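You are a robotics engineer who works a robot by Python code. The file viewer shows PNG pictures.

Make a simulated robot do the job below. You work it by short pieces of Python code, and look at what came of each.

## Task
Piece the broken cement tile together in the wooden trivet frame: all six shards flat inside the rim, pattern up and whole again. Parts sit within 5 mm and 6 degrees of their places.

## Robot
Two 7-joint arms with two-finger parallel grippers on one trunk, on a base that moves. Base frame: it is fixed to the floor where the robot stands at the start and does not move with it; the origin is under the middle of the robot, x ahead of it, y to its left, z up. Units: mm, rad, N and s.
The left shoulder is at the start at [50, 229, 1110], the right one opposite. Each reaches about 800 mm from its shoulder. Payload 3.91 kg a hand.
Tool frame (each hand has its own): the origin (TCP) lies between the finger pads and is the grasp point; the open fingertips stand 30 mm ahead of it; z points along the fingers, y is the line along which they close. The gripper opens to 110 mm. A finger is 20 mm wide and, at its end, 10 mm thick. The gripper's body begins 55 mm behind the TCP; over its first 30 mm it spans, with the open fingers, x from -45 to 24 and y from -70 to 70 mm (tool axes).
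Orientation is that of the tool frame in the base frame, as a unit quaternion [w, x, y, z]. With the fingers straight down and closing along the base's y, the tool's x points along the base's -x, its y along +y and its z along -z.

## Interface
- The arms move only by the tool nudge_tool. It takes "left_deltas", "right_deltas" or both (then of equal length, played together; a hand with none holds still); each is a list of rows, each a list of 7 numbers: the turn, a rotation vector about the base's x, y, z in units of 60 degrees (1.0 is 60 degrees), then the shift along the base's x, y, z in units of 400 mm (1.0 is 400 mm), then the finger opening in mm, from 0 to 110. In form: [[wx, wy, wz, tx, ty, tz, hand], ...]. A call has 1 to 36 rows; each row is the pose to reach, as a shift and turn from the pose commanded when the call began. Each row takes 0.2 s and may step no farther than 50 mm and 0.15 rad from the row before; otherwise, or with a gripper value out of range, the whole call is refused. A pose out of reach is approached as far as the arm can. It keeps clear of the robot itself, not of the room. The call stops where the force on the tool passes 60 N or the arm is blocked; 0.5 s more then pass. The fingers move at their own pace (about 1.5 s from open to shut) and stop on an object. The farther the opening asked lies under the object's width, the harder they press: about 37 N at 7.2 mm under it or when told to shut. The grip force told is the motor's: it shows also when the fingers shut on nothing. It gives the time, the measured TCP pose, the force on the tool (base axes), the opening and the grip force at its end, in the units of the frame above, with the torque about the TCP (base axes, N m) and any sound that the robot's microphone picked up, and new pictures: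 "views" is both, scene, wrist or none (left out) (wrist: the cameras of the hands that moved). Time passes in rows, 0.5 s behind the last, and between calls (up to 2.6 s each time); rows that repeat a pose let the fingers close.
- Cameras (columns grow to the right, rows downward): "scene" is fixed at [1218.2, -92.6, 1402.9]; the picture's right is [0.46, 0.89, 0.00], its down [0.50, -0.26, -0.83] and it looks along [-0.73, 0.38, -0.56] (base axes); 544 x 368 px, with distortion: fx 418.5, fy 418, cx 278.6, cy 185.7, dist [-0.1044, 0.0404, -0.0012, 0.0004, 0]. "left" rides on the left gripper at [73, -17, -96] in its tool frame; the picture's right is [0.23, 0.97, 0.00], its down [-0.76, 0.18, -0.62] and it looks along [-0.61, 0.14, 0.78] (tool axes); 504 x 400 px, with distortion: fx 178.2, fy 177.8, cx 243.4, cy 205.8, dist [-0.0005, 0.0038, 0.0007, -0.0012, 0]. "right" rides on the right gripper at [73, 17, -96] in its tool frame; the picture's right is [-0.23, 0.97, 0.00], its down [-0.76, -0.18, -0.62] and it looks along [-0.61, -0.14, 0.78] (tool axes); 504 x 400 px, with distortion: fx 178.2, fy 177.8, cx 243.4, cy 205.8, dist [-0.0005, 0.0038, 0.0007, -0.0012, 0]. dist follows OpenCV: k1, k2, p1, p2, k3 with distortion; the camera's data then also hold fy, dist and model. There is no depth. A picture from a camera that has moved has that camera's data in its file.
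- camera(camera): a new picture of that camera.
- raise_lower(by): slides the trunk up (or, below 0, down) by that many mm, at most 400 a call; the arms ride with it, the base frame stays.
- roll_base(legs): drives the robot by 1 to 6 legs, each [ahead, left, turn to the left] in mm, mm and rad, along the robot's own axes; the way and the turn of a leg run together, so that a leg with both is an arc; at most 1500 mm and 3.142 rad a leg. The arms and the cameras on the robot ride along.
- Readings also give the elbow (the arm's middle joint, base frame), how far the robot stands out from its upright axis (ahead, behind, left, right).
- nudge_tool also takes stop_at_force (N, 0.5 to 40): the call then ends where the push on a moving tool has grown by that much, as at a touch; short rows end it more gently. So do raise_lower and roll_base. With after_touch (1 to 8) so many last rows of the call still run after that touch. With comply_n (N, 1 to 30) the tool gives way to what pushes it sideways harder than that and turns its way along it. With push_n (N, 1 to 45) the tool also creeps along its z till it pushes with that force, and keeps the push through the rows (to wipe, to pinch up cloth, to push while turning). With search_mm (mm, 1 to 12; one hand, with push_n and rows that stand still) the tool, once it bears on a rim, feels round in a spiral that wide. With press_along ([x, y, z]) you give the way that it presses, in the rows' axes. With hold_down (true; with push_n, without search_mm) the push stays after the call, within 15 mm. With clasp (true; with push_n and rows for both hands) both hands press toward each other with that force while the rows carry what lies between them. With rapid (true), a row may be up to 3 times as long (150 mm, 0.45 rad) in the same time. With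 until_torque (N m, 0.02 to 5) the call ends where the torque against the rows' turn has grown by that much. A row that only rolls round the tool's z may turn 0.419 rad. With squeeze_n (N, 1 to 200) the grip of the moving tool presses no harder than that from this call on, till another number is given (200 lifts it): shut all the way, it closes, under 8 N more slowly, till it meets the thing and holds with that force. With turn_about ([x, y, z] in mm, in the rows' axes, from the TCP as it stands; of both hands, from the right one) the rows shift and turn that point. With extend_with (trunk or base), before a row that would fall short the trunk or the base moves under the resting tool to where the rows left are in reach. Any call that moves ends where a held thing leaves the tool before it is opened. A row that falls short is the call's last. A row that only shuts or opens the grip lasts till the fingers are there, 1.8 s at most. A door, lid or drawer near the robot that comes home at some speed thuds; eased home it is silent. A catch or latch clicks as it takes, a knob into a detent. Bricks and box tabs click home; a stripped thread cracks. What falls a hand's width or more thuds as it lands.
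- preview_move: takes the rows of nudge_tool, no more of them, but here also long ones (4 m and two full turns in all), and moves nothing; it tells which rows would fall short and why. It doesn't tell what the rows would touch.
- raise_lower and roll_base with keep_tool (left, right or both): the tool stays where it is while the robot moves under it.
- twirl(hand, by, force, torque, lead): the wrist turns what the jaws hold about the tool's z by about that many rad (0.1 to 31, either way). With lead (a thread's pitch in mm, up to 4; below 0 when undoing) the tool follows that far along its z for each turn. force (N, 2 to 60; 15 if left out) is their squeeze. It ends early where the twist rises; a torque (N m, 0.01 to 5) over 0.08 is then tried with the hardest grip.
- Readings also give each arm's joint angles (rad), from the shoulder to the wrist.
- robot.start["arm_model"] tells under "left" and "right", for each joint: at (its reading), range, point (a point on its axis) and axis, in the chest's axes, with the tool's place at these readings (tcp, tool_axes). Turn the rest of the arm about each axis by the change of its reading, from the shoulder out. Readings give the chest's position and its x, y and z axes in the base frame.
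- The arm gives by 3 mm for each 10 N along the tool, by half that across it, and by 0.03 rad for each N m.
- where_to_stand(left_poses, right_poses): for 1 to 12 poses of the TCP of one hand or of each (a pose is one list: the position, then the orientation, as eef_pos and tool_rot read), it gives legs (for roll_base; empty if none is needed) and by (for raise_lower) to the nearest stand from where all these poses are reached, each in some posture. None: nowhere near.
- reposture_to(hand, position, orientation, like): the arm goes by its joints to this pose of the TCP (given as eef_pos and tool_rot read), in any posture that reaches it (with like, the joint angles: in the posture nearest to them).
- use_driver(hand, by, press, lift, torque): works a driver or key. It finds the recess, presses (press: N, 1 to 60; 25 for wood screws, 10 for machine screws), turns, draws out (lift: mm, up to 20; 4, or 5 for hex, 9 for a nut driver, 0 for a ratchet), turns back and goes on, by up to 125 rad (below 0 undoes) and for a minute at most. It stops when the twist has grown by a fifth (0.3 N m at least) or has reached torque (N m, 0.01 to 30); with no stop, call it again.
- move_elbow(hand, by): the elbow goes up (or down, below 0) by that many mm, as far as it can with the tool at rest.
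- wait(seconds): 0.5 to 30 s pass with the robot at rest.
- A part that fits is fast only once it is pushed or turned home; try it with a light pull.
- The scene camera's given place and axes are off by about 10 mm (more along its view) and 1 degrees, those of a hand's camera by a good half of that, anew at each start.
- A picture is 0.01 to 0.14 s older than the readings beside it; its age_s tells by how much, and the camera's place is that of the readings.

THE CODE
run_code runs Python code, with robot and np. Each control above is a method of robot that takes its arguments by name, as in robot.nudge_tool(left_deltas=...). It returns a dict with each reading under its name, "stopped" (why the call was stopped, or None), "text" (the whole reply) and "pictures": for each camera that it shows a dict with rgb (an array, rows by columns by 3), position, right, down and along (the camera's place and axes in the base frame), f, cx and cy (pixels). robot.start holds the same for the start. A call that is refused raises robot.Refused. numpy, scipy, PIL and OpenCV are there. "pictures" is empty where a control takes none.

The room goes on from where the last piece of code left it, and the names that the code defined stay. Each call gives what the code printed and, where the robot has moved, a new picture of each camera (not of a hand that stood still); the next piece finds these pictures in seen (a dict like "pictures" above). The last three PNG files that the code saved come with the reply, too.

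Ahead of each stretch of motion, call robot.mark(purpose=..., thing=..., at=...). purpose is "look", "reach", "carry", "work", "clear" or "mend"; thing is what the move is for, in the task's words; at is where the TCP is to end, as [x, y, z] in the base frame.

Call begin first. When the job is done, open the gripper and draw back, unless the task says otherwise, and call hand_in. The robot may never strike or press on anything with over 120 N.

Request:
begin()

```text
The code runs in /workdir/runs/start0.
clock: 0.0
left_eef_pos: [338.5, 344.0, 999.4]
left_tool_rot: [0.0, -0.001, 1.0, 0.0]
left_contact_force: [0.6, 0.5, 0.0]
left_wrist_torque: [0.02, -0.03, 0.02]
left_finger_gap: 109.8
left_grasp_force: 0.1
left_joint angles: [-0.246, 1.913, 0.363, 2.168, 1.902, -1.468, 0.684]
left_elbow: [95.5, 519.1, 1214.5]
right_eef_pos: [352.5, -12.2, 1078.4]
right_tool_rot: [0.0, -0.001, 1.0, 0.0]
right_contact_force: [1.2, 0.0, -0.2]
right_wrist_torque: [-0.01, 0.0, -0.03]
right_finger_gap: 109.8
right_grasp_force: 0.0
right_joint angles: [1.84, 0.305, -1.34, 1.829, -1.236, 1.796, -1.548]
right_elbow: [338.6, -303.7, 1195.6]
trunk travel left (down, up): [-330.0, 173.0]
robot x, y, heading: [2.5, -0.4, 0.003]
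stands out: [409.0, 295.0, 591.0, 361.0]
chest position: [1.0, -0.0, 1110.4]
chest axes: [[1.0, 0.0, 0.0], [0.0, 1.0, 0.0], [0.0, 0.0, 1.0]]
at 0 s; pictures: scene, right, left
```

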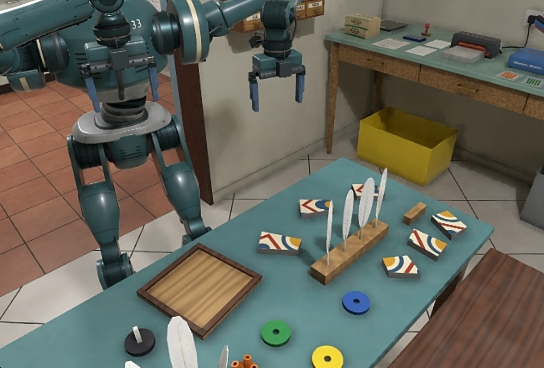

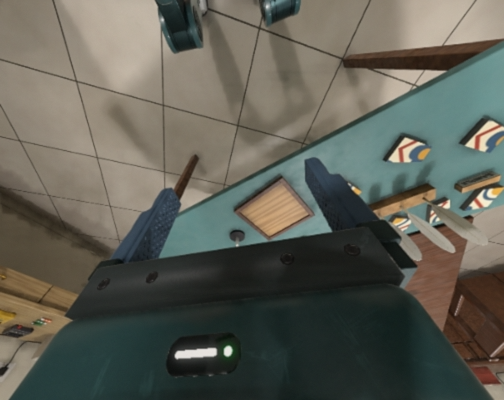

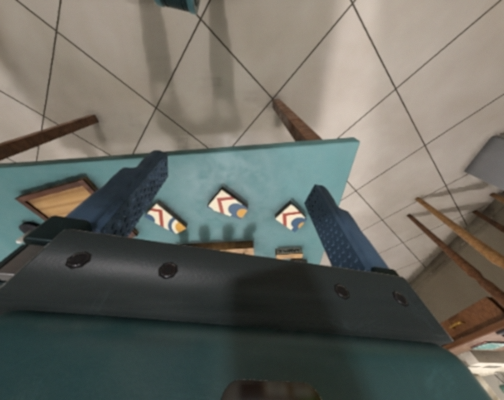

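```python
import cv2, json
from PIL import Image
st=robot.start
print(st.keys())
print(st['text'])
for k,p in st['pictures'].items():
    print(k,{a:(b if a!='rgb' else b.shape) for a,b in p.items()})
print(st['arm_model'])
def save(im,name,s=1,box=None,interp=cv2.INTER_CUBIC):
    if box is not None:
        im=im[box[1]:box[3],box[0]:box[2]]
    im=cv2.resize(np.ascontiguousarray(im),None,fx=s,fy=s,interpolation=interp)
    Image.fromarray(im).save(name)
save(st['pictures']['scene']['rgb'],'a.png',5,(240,150,500,330))
save(st['pictures']['scene']['rgb'],'b.png',5,(110,220,310,368))
save(st['pictures']['right']['rgb'],'c.png',4,(220,90,504,280))
```

```text
dict_keys(['stopped', 'text', 'clock', 'left_eef_pos', 'left_tool_rot', 'left_contact_force', 'left_wrist_torque', 'left_finger_gap', 'left_grasp_force', 'left_joint angles', 'left_elbow', 'right_eef_pos', 'right_tool_rot', 'right_contact_force', 'right_wrist_torque', 'right_finger_gap', 'right_grasp_force', 'right_joint angles', 'right_elbow', 'trunk travel left (down, up)', 'robot x, y, heading', 'stands out', 'chest position', 'chest axes', 'pictures', 'arm_model'])
clock: 0.0
left_eef_pos: [338.5, 344.0, 999.4]
left_tool_rot: [0.0, -0.001, 1.0, 0.0]
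left_contact_force: [0.6, 0.5, 0.0]
left_wrist_torque: [0.02, -0.03, 0.02]
left_finger_gap: 109.8
left_grasp_force: 0.1
left_joint angles: [-0.246, 1.913, 0.363, 2.168, 1.902, -1.468, 0.684]
left_elbow: [95.5, 519.1, 1214.5]
right_eef_pos: [352.5, -12.2, 1078.4]
right_tool_rot: [0.0, -0.001, 1.0, 0.0]
right_contact_force: [1.2, 0.0, -0.2]
right_wrist_torque: [-0.01, 0.0, -0.03]
right_finger_gap: 109.8
right_grasp_force: 0.0
right_joint angles: [1.84, 0.305, -1.34, 1.829, -1.236, 1.796, -1.548]
right_elbow: [338.6, -303.7, 1195.6]
trunk travel left (down, up): [-330.0, 173.0]
robot x, y, heading: [2.5, -0.4, 0.003]
stands out: [409.0, 295.0, 591.0, 361.0]
chest position: [1.0, -0.0, 1110.4]
chest axes: [[1.0, 0.0, 0.0], [0.0, 1.0, 0.0], [0.0, 0.0, 1.0]]
scene {'position': array([1218.2,  -92.6, 1402.9]), 'right': array([0.4619, 0.887 , 0.    ]), 'down': array([ 0.4986, -0.2596, -0.8271]), 'along': array([-0.7336,  0.382 , -0.5621]), 'f': 418.5, 'cx': 278.6, 'cy': 185.7, 'fy': 418.0, 'dist': array([-0.1044,  0.0404, -0.0012,  0.0004,  0.    ]), 'model': 'radial', 'age_s': 0.082, 'rgb': (368, 544, 3)}
right {'position': array([ 277.9,    3.4, 1174. ]), 'right': array([2.283e-01, 9.736e-01, 3.000e-04]), 'down': array([ 0.7627, -0.179 ,  0.6215]), 'along': array([ 0.6051, -0.1416, -0.7834]), 'f': 178.2, 'cx': 243.4, 'cy': 205.8, 'fy': 177.8, 'dist': array([-0.0005,  0.0038,  0.0007, -0.0012,  0.    ]), 'model': 'radial', 'age_s': 0.025, 'rgb': (400, 504, 3)}
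left {'position': array([ 265.9,  327.2, 1096. ]), 'right': array([-2.284e-01,  9.735e-01,  4.000e-04]), 'down': array([0.7615, 0.1784, 0.6232]), 'along': array([ 0.6066,  0.1427, -0.7821]), 'f': 178.2, 'cx': 243.4, 'cy': 205.8, 'fy': 177.8, 'dist': array([-0.0005,  0.0038,  0.0007, -0.0012,  0.    ]), 'model': 'radial', 'age_s': 0.026, 'rgb': (400, 504, 3)}
{'left': {'at': [-0.24592, 1.91306, 0.3625, 2.1677, 1.90171, -1.46695, 0.68469], 'range': [[-1.15192, 2.96706], [-0.40143, 2.56563], [-2.56563, 2.56563], [0.03491, 2.51327], [-2.86234, 2.86234], [-2.00713, 2.00713], [-3.00197, 3.00197]], 'point': [[50.0, 164.6, 0.0], [50.0, 229.0, 0.0], [57.6, 316.6, 30.3], [95.1, 518.6, 102.8], [181.6, 472.6, 99.4], [339.0, 344.5, 78.3], [339.0, 344.5, 23.3]], 'axis': [[0.0, -1.0, 0.0], [0.9699, 0.0, -0.2435], [-0.0817, -0.942, -0.3255], [0.1295, 0.3138, -0.9406], [-0.7714, 0.6279, 0.1032], [-0.6313, -0.7756, -0.0002], [-0.0005, 0.0, 1.0]], 'slides': [False, False, False, False, False, False, False], 'tcp': [339.1, 344.5, -111.7], 'tool_axes': [[-1.0, -0.0015, -0.0005], [-0.0015, 1.0, 0.0], [0.0005, 0.0, -1.0]]}, 'right': {'at': [1.8387, 0.30473, -1.34041, 1.82876, -1.23622, 1.79525, -1.54863], 'range': [[-1.15192, 2.96706], [-0.40143, 2.56563], [-2.56563, 2.56563], [0.03491, 2.51327], [-2.86234, 2.86234], [-2.00713, 2.00713], [-3.00197, 3.00197]], 'point': [[50.0, -164.6, 0.0], [50.0, -229.0, 0.0], [135.5, -256.9, 23.5], [339.6, -303.4, 84.2], [356.5, -210.9, 112.1], [352.3, -12.1, 157.6], [352.3, -12.1, 102.6]], 'axis': [[0.0, -1.0, 0.0], [0.2648, 0.0, -0.9643], [0.9199, -0.3001, 0.2526], [-0.3238, -0.2178, 0.9207], [-0.0208, 0.9745, 0.2233], [-0.9998, -0.0213, -0.0001], [0.0001, 0.0007, -1.0]], 'slides': [False, False, False, False, False, False, False], 'tcp': [352.3, -12.0, -32.4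], 'tool_axes': [[-1.0, 0.0008, -0.0001], [0.0008, 1.0, 0.0007], [0.0001, 0.0007, -1.0]]}}
at 0 s; pictures: a.png, b.png, c.png
```

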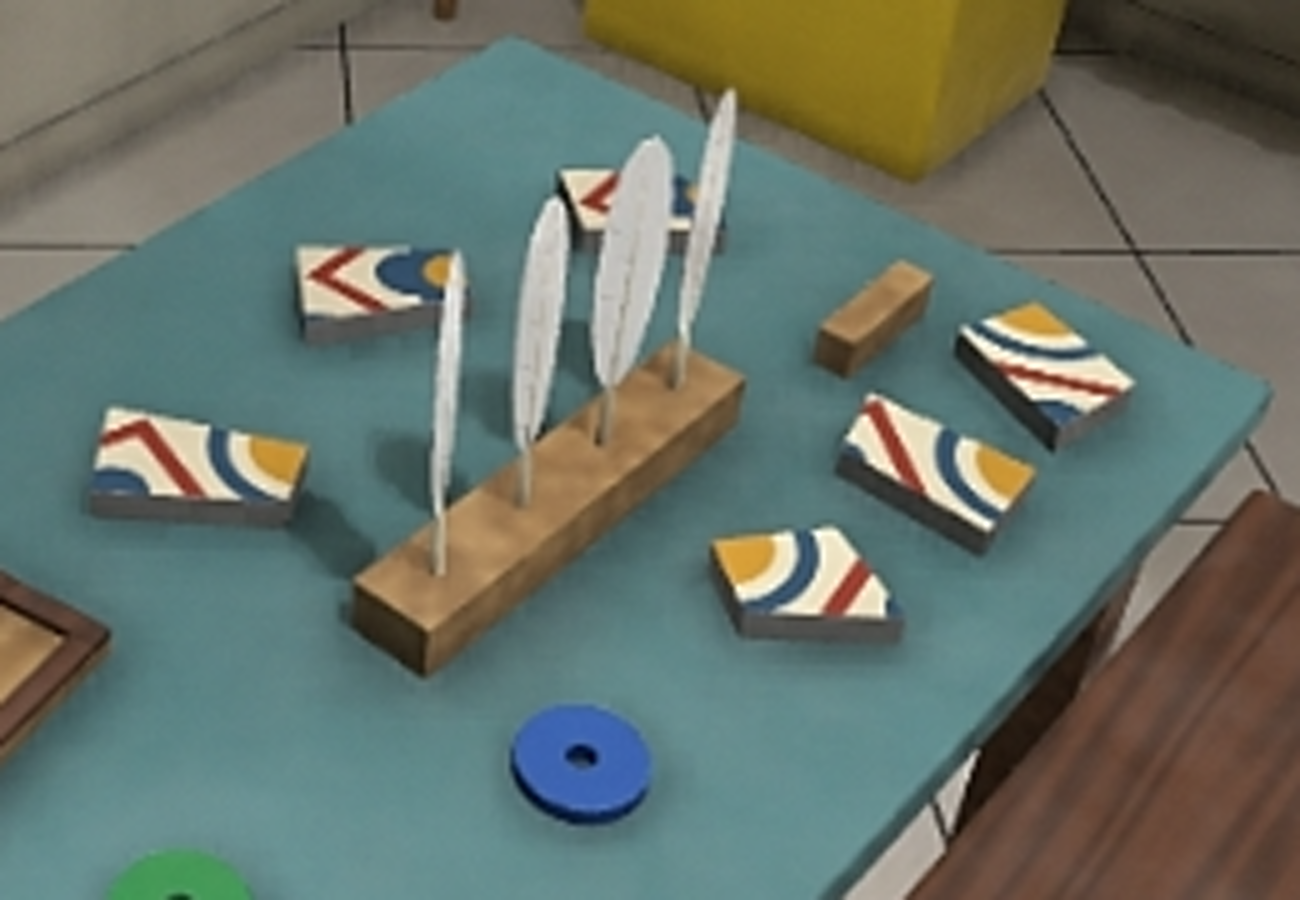

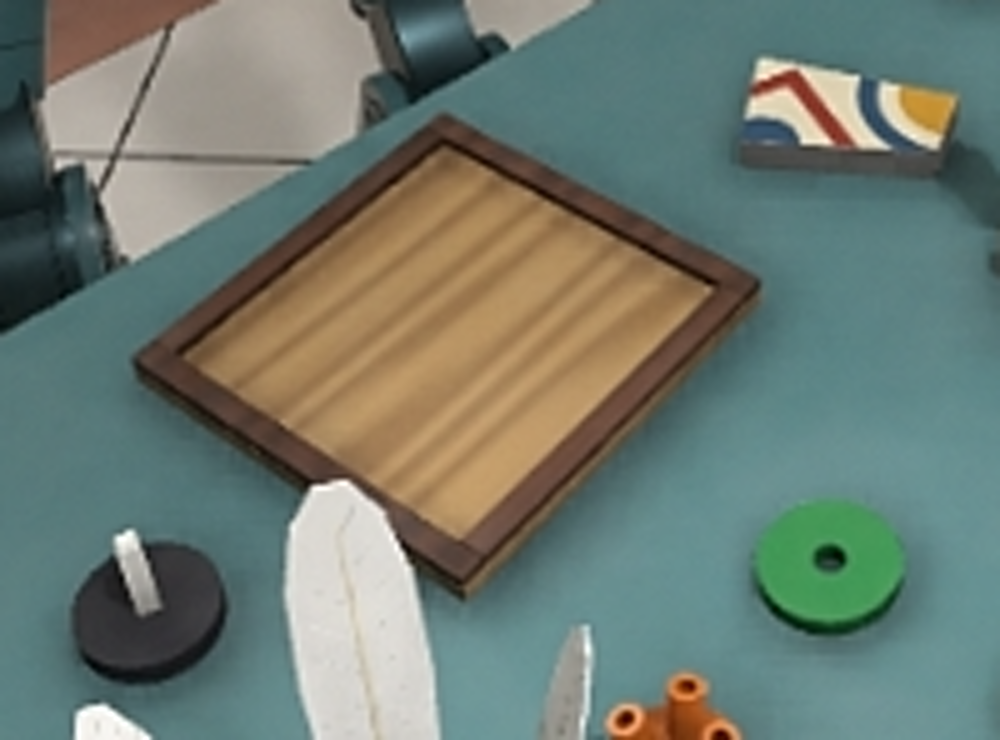

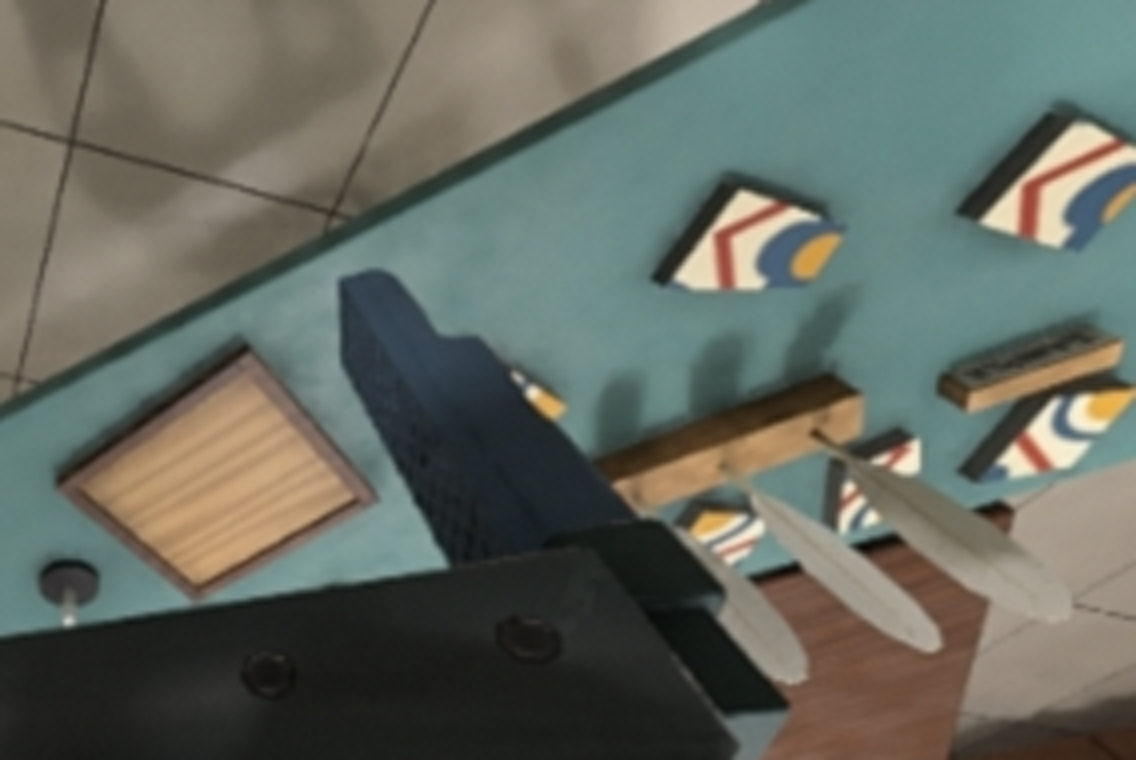

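```python
def avgpic(cam,n=6):
    ps=[robot.camera(camera=cam)['pictures'][cam] for i in range(n)]
    p=dict(ps[-1]); p['rgb']=np.clip(np.mean([q['rgb'].astype(float) for q in ps],0)+.5,0,255).astype(np.uint8)
    p['sd']=np.std([q['rgb'].astype(float) for q in ps],0).mean()
    return p
def Kmat(p): return np.array([[p['f'],0,p['cx']],[0,p['fy'],p['cy']],[0,0,1.]])
def Rcam(p):
    R=np.array([p['right'],p['down'],p['along']]).T
    u,s,vt=np.linalg.svd(R); return u@vt
def rays(p,uv):
    uv=np.array(uv,float).reshape(-1,1,2)
    n=cv2.undistortPointsIter(uv,Kmat(p),np.array(p['dist']),None,None,(3,50,1e-9)).reshape(-1,2)
    d=np.c_[n,np.ones(len(n))]@Rcam(p).T
    return d/np.linalg.norm(d,axis=1)[:,None]
def onz(p,uv,z):
    d=rays(p,uv); c=np.array(p['position'])
    return c+d*((z-c[2])/d[:,2])[:,None]
def proj(p,X):
    X=np.array(X,float).reshape(-1,3)
    Y=(X-p['position'])@Rcam(p)
    x=Y[:,0]/Y[:,2];y=Y[:,1]/Y[:,2]
    k1,k2,p1,p2,k3=p['dist']; r2=x*x+y*y; g=1+k1*r2+k2*r2*r2+k3*r2**3
    xd=x*g+2*p1*x*y+p2*(r2+2*x*x); yd=y*g+p1*(r2+2*y*y)+2*p2*x*y
    o=np.c_[p['f']*xd+p['cx'],p['fy']*yd+p['cy']]
    o[Y[:,2]<=1]=-1e4
    return o
def tri(obs):
    A=np.zeros((3,3));b=np.zeros(3)
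    for p,uv in obs:
        d=rays(p,uv)[0]; M=np.eye(3)-np.outer(d,d); A+=M; b+=M@p['position']
    X=np.linalg.solve(A,b)
    return X,[np.round(proj(p,X)[0]-uv,1) for p,uv in obs]
def ortho(p,z,x0,x1,y0,y1,s=2):
    # picture: up = +x, left = +y ; pixel (r,c): x=x1-r/s, y=y1-c/s
    xs=x1-np.arange(int((x1-x0)*s))/s; ys=y1-np.arange(int((y1-y0)*s))/s
    X,Y=np.meshgrid(xs,ys,indexing='ij')
    uv=proj(p,np.c_[X.ravel(),Y.ravel(),np.full(X.size,z)]).astype(np.float32)
    return cv2.remap(p['rgb'],uv[:,0].reshape(X.shape),uv[:,1].reshape(X.shape),cv2.INTER_CUBIC)
def grid(im,x0,x1,y0,y1,s,step=50):
    im=im.copy(); ov=im.copy()
    for x in range(int(np.ceil(x0/step))*step,int(x1)+1,step):
        r=int((x1-x)*s); cv2.line(ov,(0,r),(im.shape[1],r),(255,255,255),1)
    for y in range(int(np.ceil(y0/step))*step,int(y1)+1,step):
        c=int((y1-y)*s); cv2.line(ov,(c,0),(c,im.shape[0]),(255,255,255),1)
    im=cv2.addWeighted(im,.75,ov,.25,0)
    for x in range(int(np.ceil(x0/step))*step,int(x1)+1,step):
        cv2.putText(im,str(x),(2,int((x1-x)*s)-2),0,.45,(255,255,0),1)
    for y in range(int(np.ceil(y0/step))*step,int(y1)+1,step):
        cv2.putText(im,str(y),(int((y1-y)*s)+2,12),0,.45,(255,255,0),1)
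    return im
S0=avgpic('scene',10);L0=avgpic('left');R0=avgpic('right')
print(S0['sd'],L0['sd'],R0['sd'])
def z5(x,y,o,s): return np.array([o[0]+(x+.5)/s-.5,o[1]+(y+.5)/s-.5])
# frame outer top corners
for a,b in [((443,114),(246,346)),((762,281),(377,497)),((464,585),(196,598)),((133,358),(59,487))]:
    print(tri([(S0,z5(*a,(110,220),5)),(R0,z5(*b,(220,90),4))]))
for a,b in [((297,247),(743,189)),((304,318),(667,284)),((312,276),(719,235)),((583,205),(1028,187)),((745,380),(863,394)),((731,90),(1066,615))]:
    print(tri([(S0,z5(*a,(240,150),5)),(R0,z5(*b,(220,90),4))]))
save(L0['rgb'],'a.png',4,(0,120,380,280))
save(S0['rgb'],'b.png',3)
```

```text
0.7148289840706467 4.942796632814721 1.9539089753312835
(array([516.84719999,  58.00860462, 774.69720458]), [array([-5.1,  2. ]), array([ 4.9, -0.2])])
(array([672.18787476, 141.97211335, 770.74533629]), [array([-5.1,  3.1]), array([4.3, 0.3])])
(array([752.71968616, -11.31276658, 769.44708212]), [array([-4.4,  1.5]), array([ 2.4, -0.1])])
(array([598.73891288, -92.51215995, 777.32970936]), [array([-3.2,  0.4]), array([ 2.1, -0.3])])
(array([483.62187503, 338.21479942, 772.92223954]), [array([-3.5,  3.7]), array([ 7.7, -0.2])])
(array([535.4103603 , 311.90019831, 772.92287378]), [array([-3.8,  3.8]), array([6.8, 0.2])])
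(array([508.84347856, 332.38568694, 773.60861947]), [array([-3.5,  3.7]), array([7.2, 0. ])])
(array([520.32692987, 491.55263486, 771.13115964]), [array([-2.7,  3.9]), array([ 9.2, -0.1])])
(array([665.57864099, 478.37936548, 760.88816522]), [array([-4. ,  5.2]), array([8.2, 1.1])])
(array([674.60183833, 432.91625392, 941.73074281]), [array([-3. ,  5.5]), array([10.7,  3.2])])
at 0 s; pictures: a.png, b.png
```

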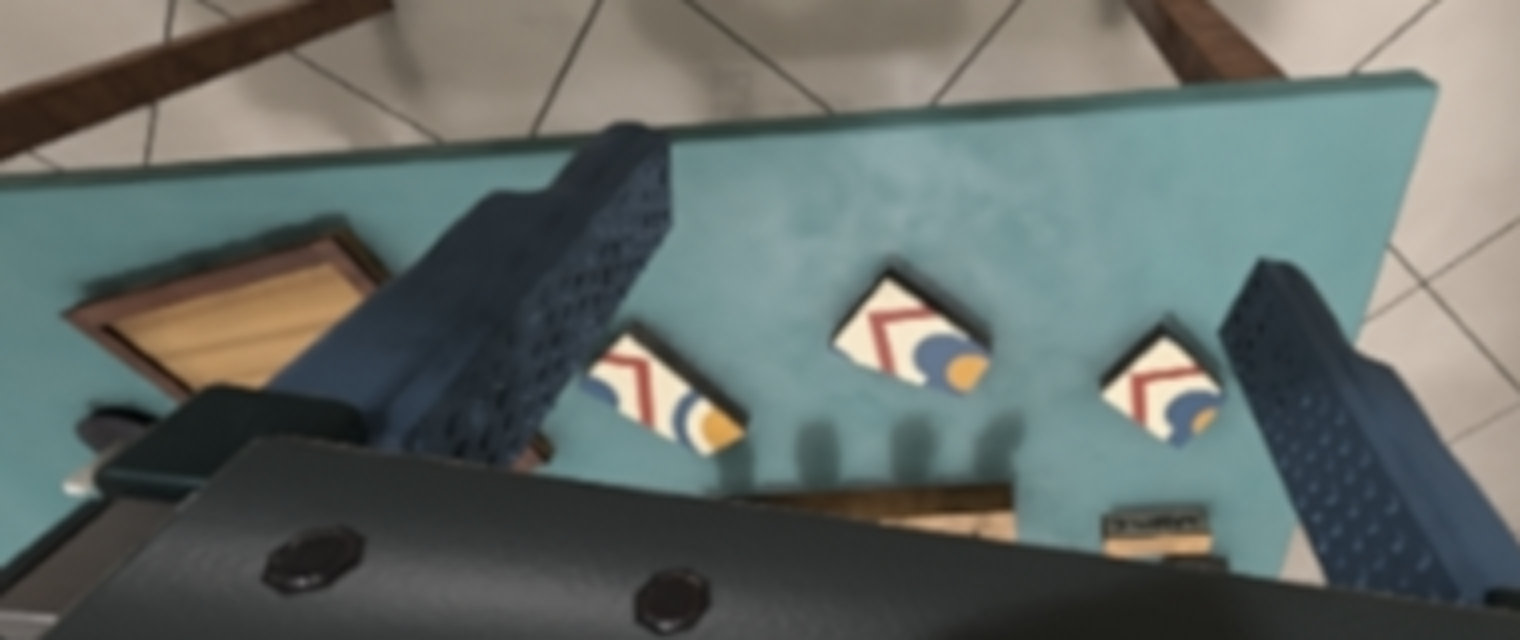

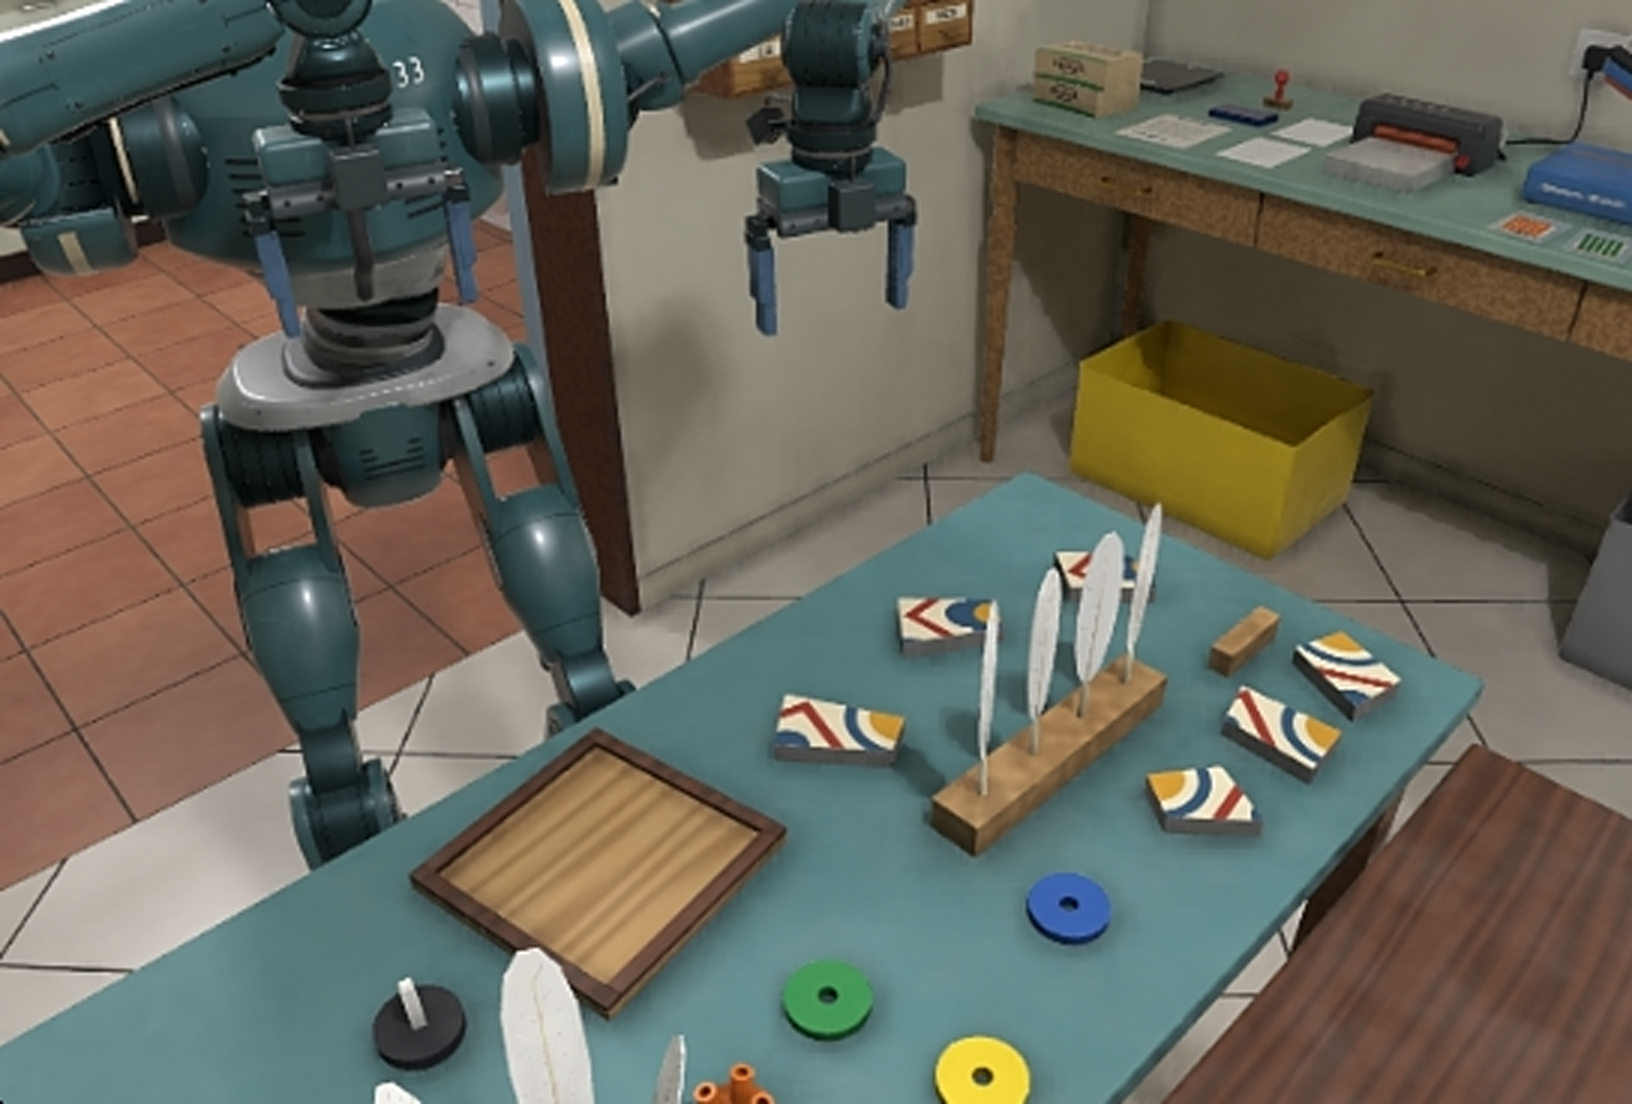

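```python
for i in range(4):
    r=robot.camera(camera='left'); p=r['pictures']['left']; print(p['position'],p['along'],p['rgb'].mean())
print(r['text'])
print(R0['position'],R0['along'],L0['position'])
for n,p in zip('abc',(S0,L0,R0)):
    Image.fromarray(grid(ortho(p,772,380,950,-200,700,1.6),380,950,-200,700,1.6)).save(n+'.png')
```

```text
[ 265.9  327.2 1096. ] [ 0.6066  0.1427 -0.7821] 104.84073247354497
[ 265.9  327.2 1096. ] [ 0.6066  0.1427 -0.7821] 102.36262235449736
[ 265.9  327.2 1096. ] [ 0.6066  0.1427 -0.7821] 108.02236607142858
[ 265.9  327.2 1096. ] [ 0.6066  0.1427 -0.7821] 98.12932374338624
taken
[ 277.9    3.4 1174. ] [ 0.6051 -0.1416 -0.7834] [ 265.9  327.2 1096. ]
at 0 s; pictures: a.png, b.png, c.png
```

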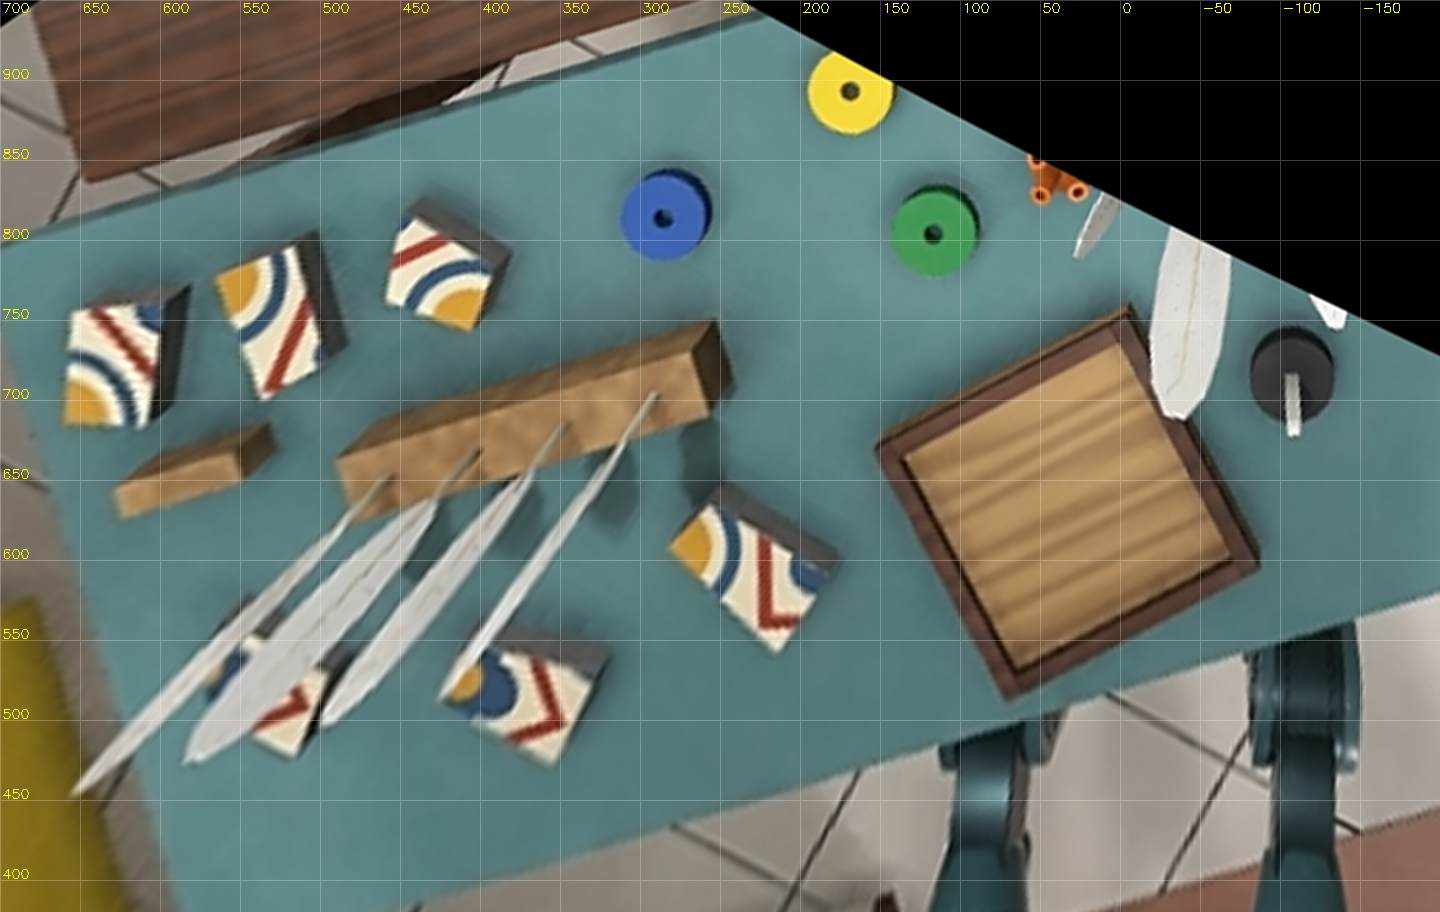

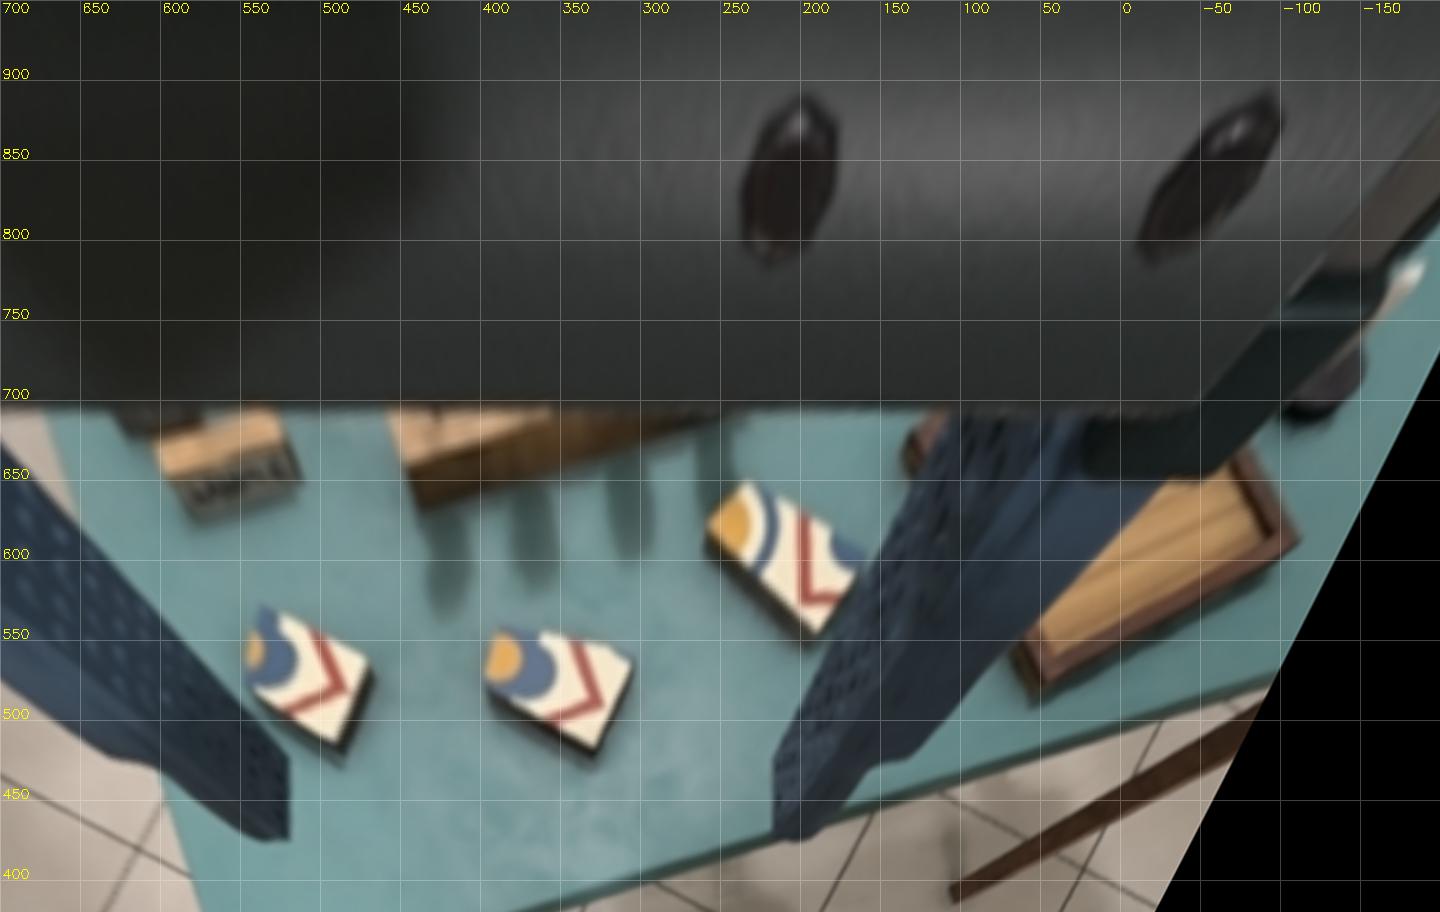

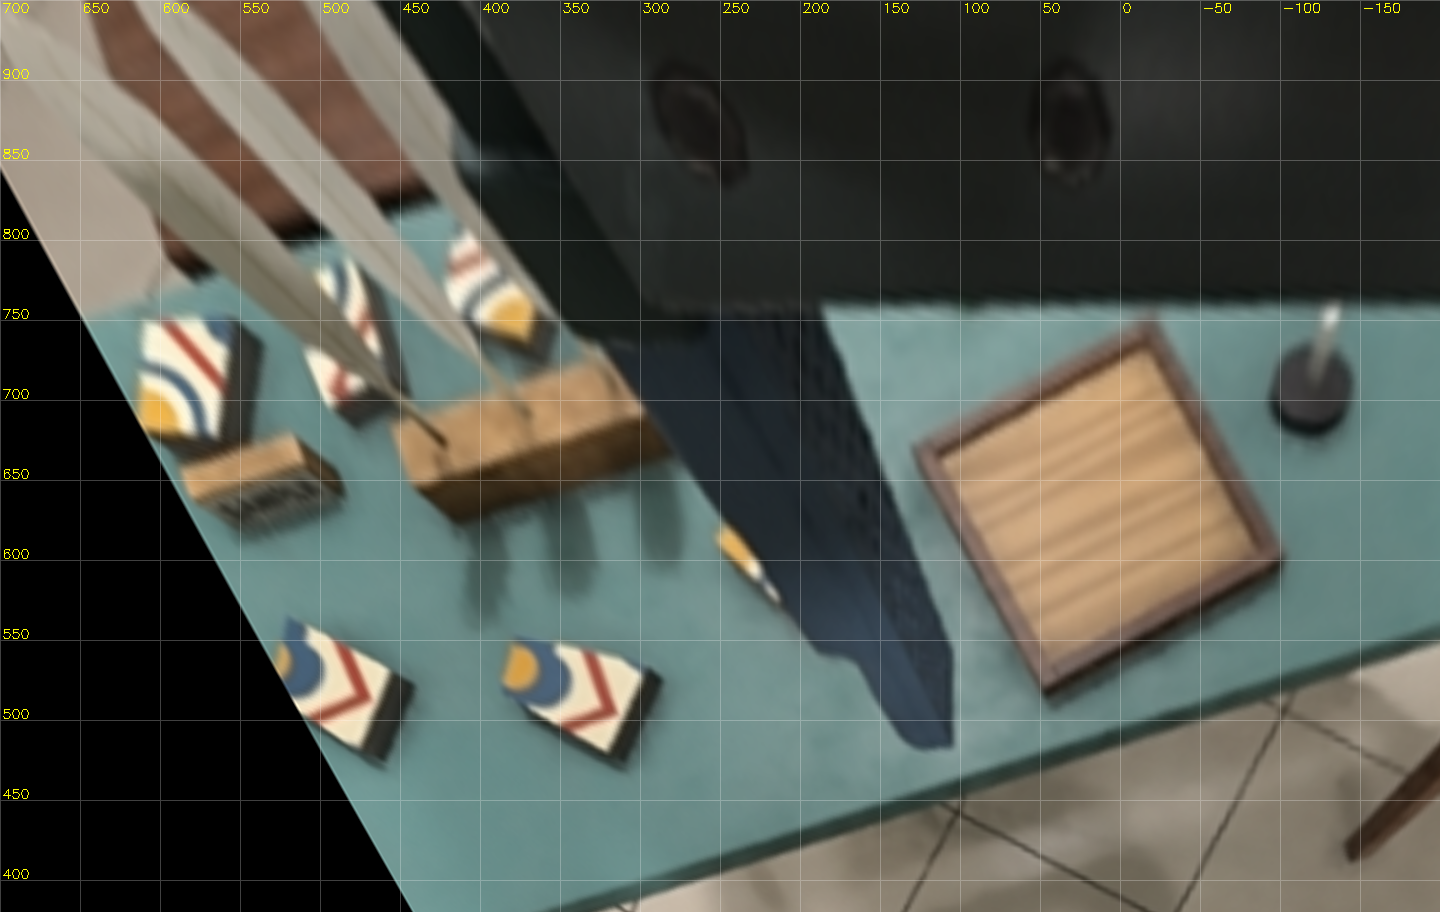

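```python
from scipy.spatial.transform import Rotation as Rot
def q2R(q): return Rot.from_quat([q[1],q[2],q[3],q[0]]).as_matrix()
def zoom(p,box,s,pts=None,lines=None,step=10,gamma=1.0,color=(255,0,255)):
    im=p['rgb'][box[1]:box[3],box[0]:box[2]]
    if gamma!=1: im=(255*(im/255.)**gamma).astype(np.uint8)
    im=cv2.resize(np.ascontiguousarray(im),None,fx=s,fy=s,interpolation=cv2.INTER_CUBIC)
    f=lambda u,v:(int(round((u-box[0]+.5)*s-.5)),int(round((v-box[1]+.5)*s-.5)))
    for u in range(-(-box[0]//step)*step,box[2],step):
        c=f(u,0)[0]; cv2.line(im,(c,0),(c,8),(255,255,0),1); cv2.putText(im,str(u),(c-12,20),0,.4,(255,255,0),1)
    for v in range(-(-box[1]//step)*step,box[3],step):
        r=f(0,v)[1]; cv2.line(im,(0,r),(8,r),(255,255,0),1); cv2.putText(im,str(v),(10,r+4),0,.4,(255,255,0),1)
    if pts is not None:
        for u,v in pts: cv2.circle(im,f(u,v),2,color,-1)
    if lines is not None:
        for l in lines:
            for a,b in zip(l[:-1],l[1:]): cv2.line(im,f(*a),f(*b),color,1,cv2.LINE_AA)
    return im
def hcat(ims):
    h=max(i.shape[0] for i in ims)
    return np.hstack([np.pad(i,((0,h-i.shape[0]),(0,4),(0,0))) for i in ims])
def vcat(ims):
    w=max(i.shape[1] for i in ims)
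    return np.vstack([np.pad(i,((0,4),(0,w-i.shape[1]),(0,0))) for i in ims])
def put(im,n): Image.fromarray(im).save(n)
def tiploops(pos,q,gap=109.8):
    R=q2R(q);o=[]
    for sg in(-1,1):
        P=np.array([[10,sg*gap/2,30],[10,sg*(gap/2+10),30],[-10,sg*(gap/2+10),30],[-10,sg*gap/2,30],[10,sg*gap/2,30]])
        o.append(P@R.T+pos)
    return o
TL=tiploops(np.array(st['left_eef_pos']),st['left_tool_rot']);TR=tiploops(np.array(st['right_eef_pos']),st['right_tool_rot'])
put(hcat([zoom(S0,(75,30,170,120),8,lines=[proj(S0,l) for l in TR],gamma=.7),zoom(S0,(235,0,320,120),8,lines=[proj(S0,l) for l in TL],gamma=.7)]),'a.png')
put(zoom(L0,(110,135,370,260),6,lines=[proj(L0,l) for l in TL],gamma=.7),'b.png')
put(zoom(R0,(110,135,370,260),6,lines=[proj(R0,l) for l in TR],gamma=.7),'c.png')
```

```text
at 0 s; pictures: a.png, b.png, c.png
```

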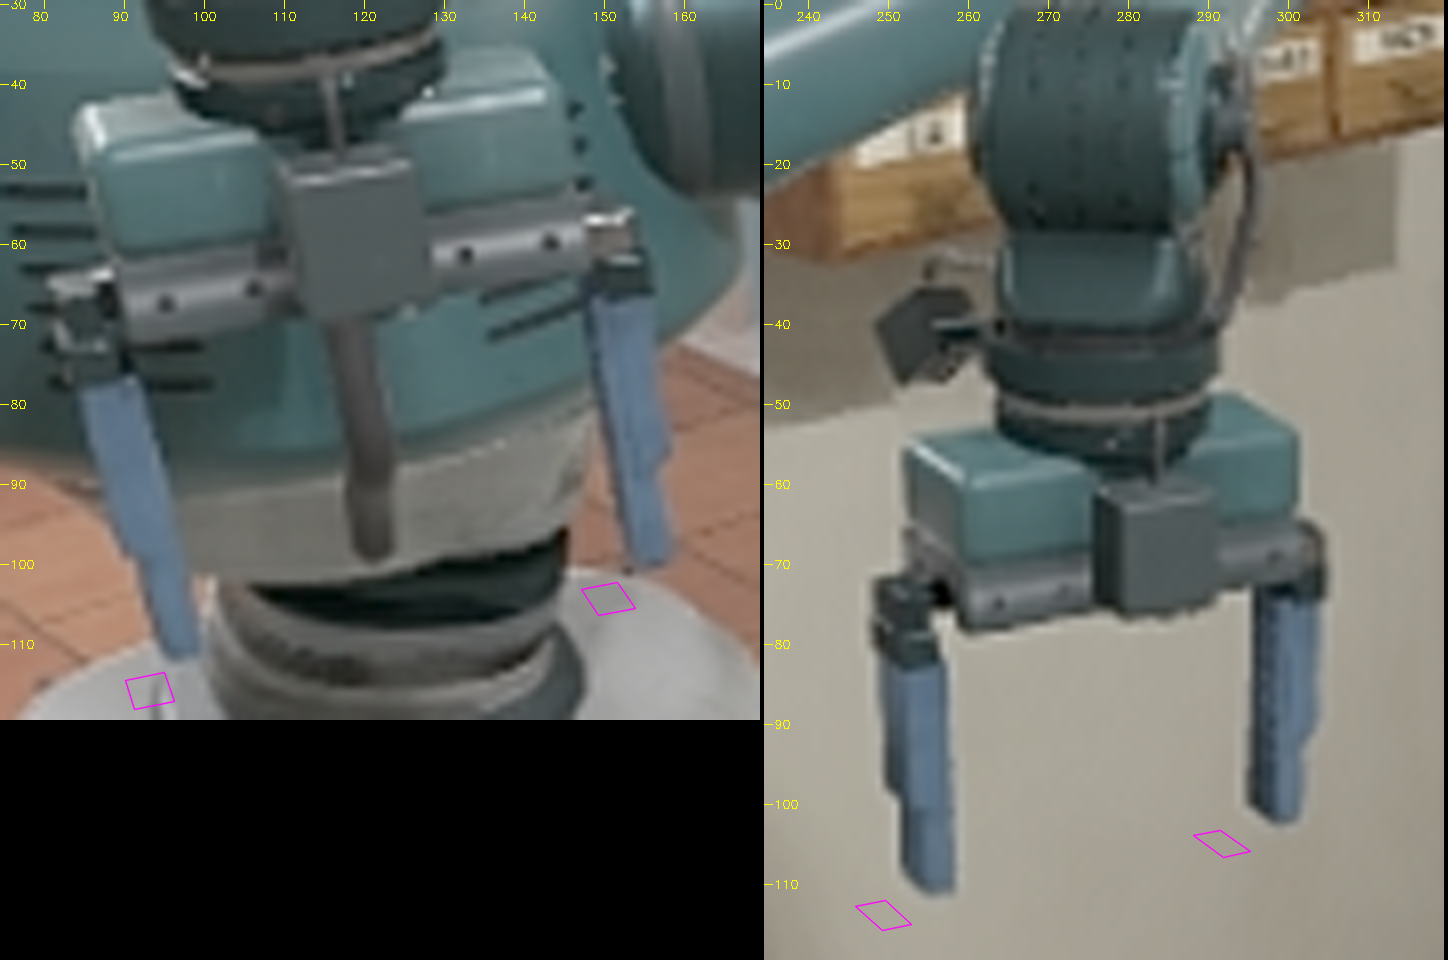

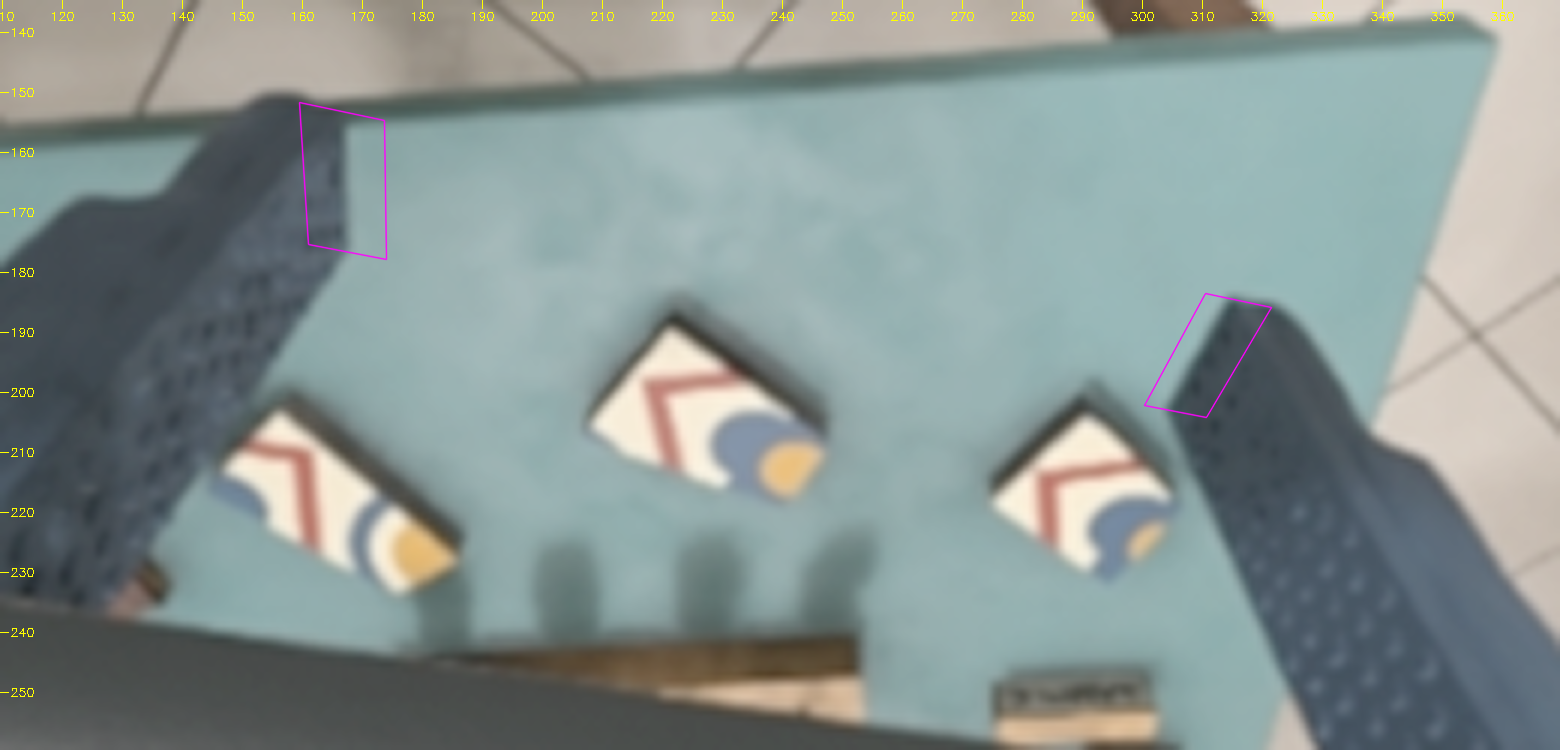

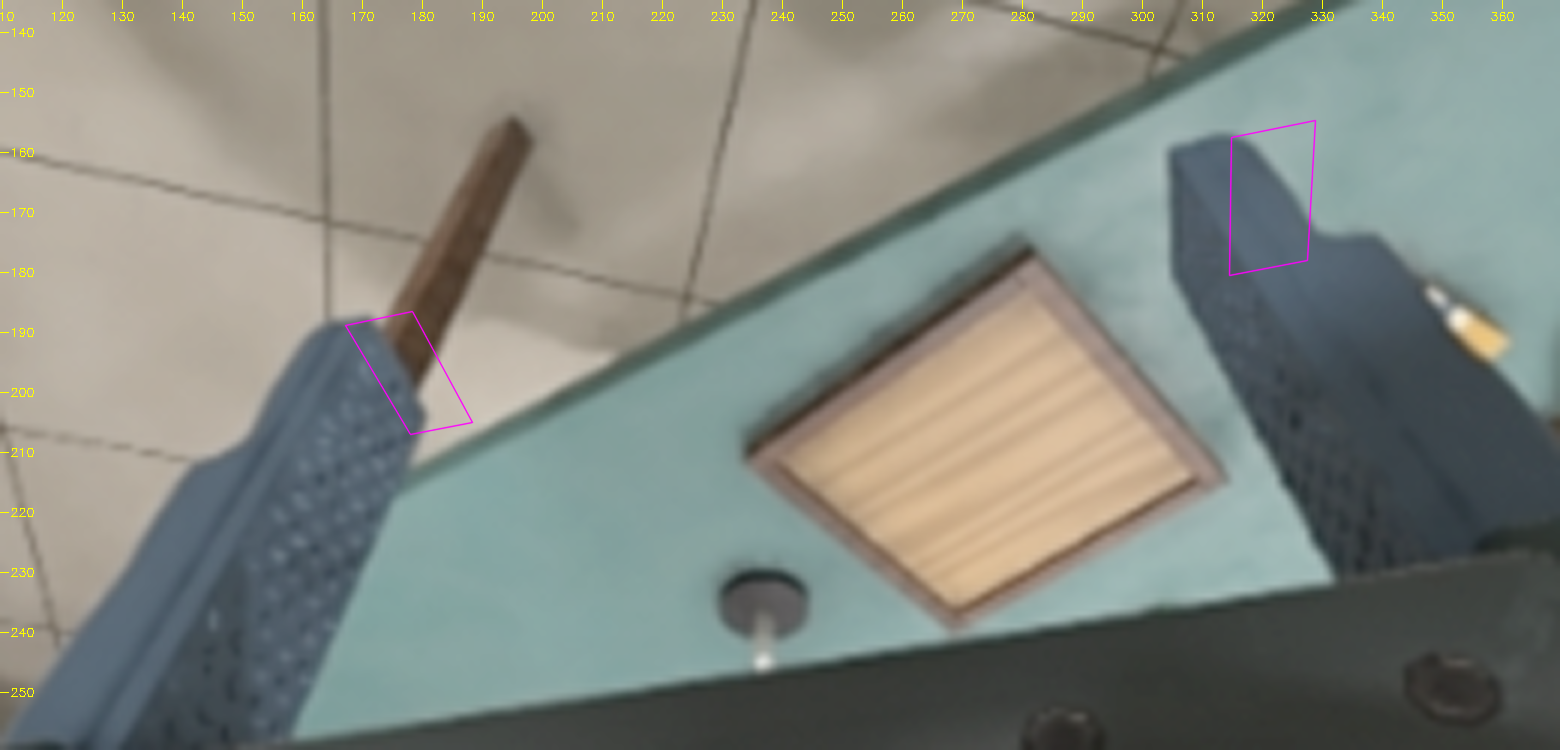

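```python
put(vcat([hcat([zoom(S0,(250,222,310,262),12),zoom(S0,(290,190,350,230),12)]),hcat([zoom(S0,(340,172,400,212),12),zoom(S0,(372,245,432,285),12)])]),'a.png')
put(zoom(S0,(395,195,500,270),13),'b.png')
put(zoom(R0,(375,105,504,225),11),'c.png')
```

```text
at 0 s; pictures: a.png, b.png, c.png
```

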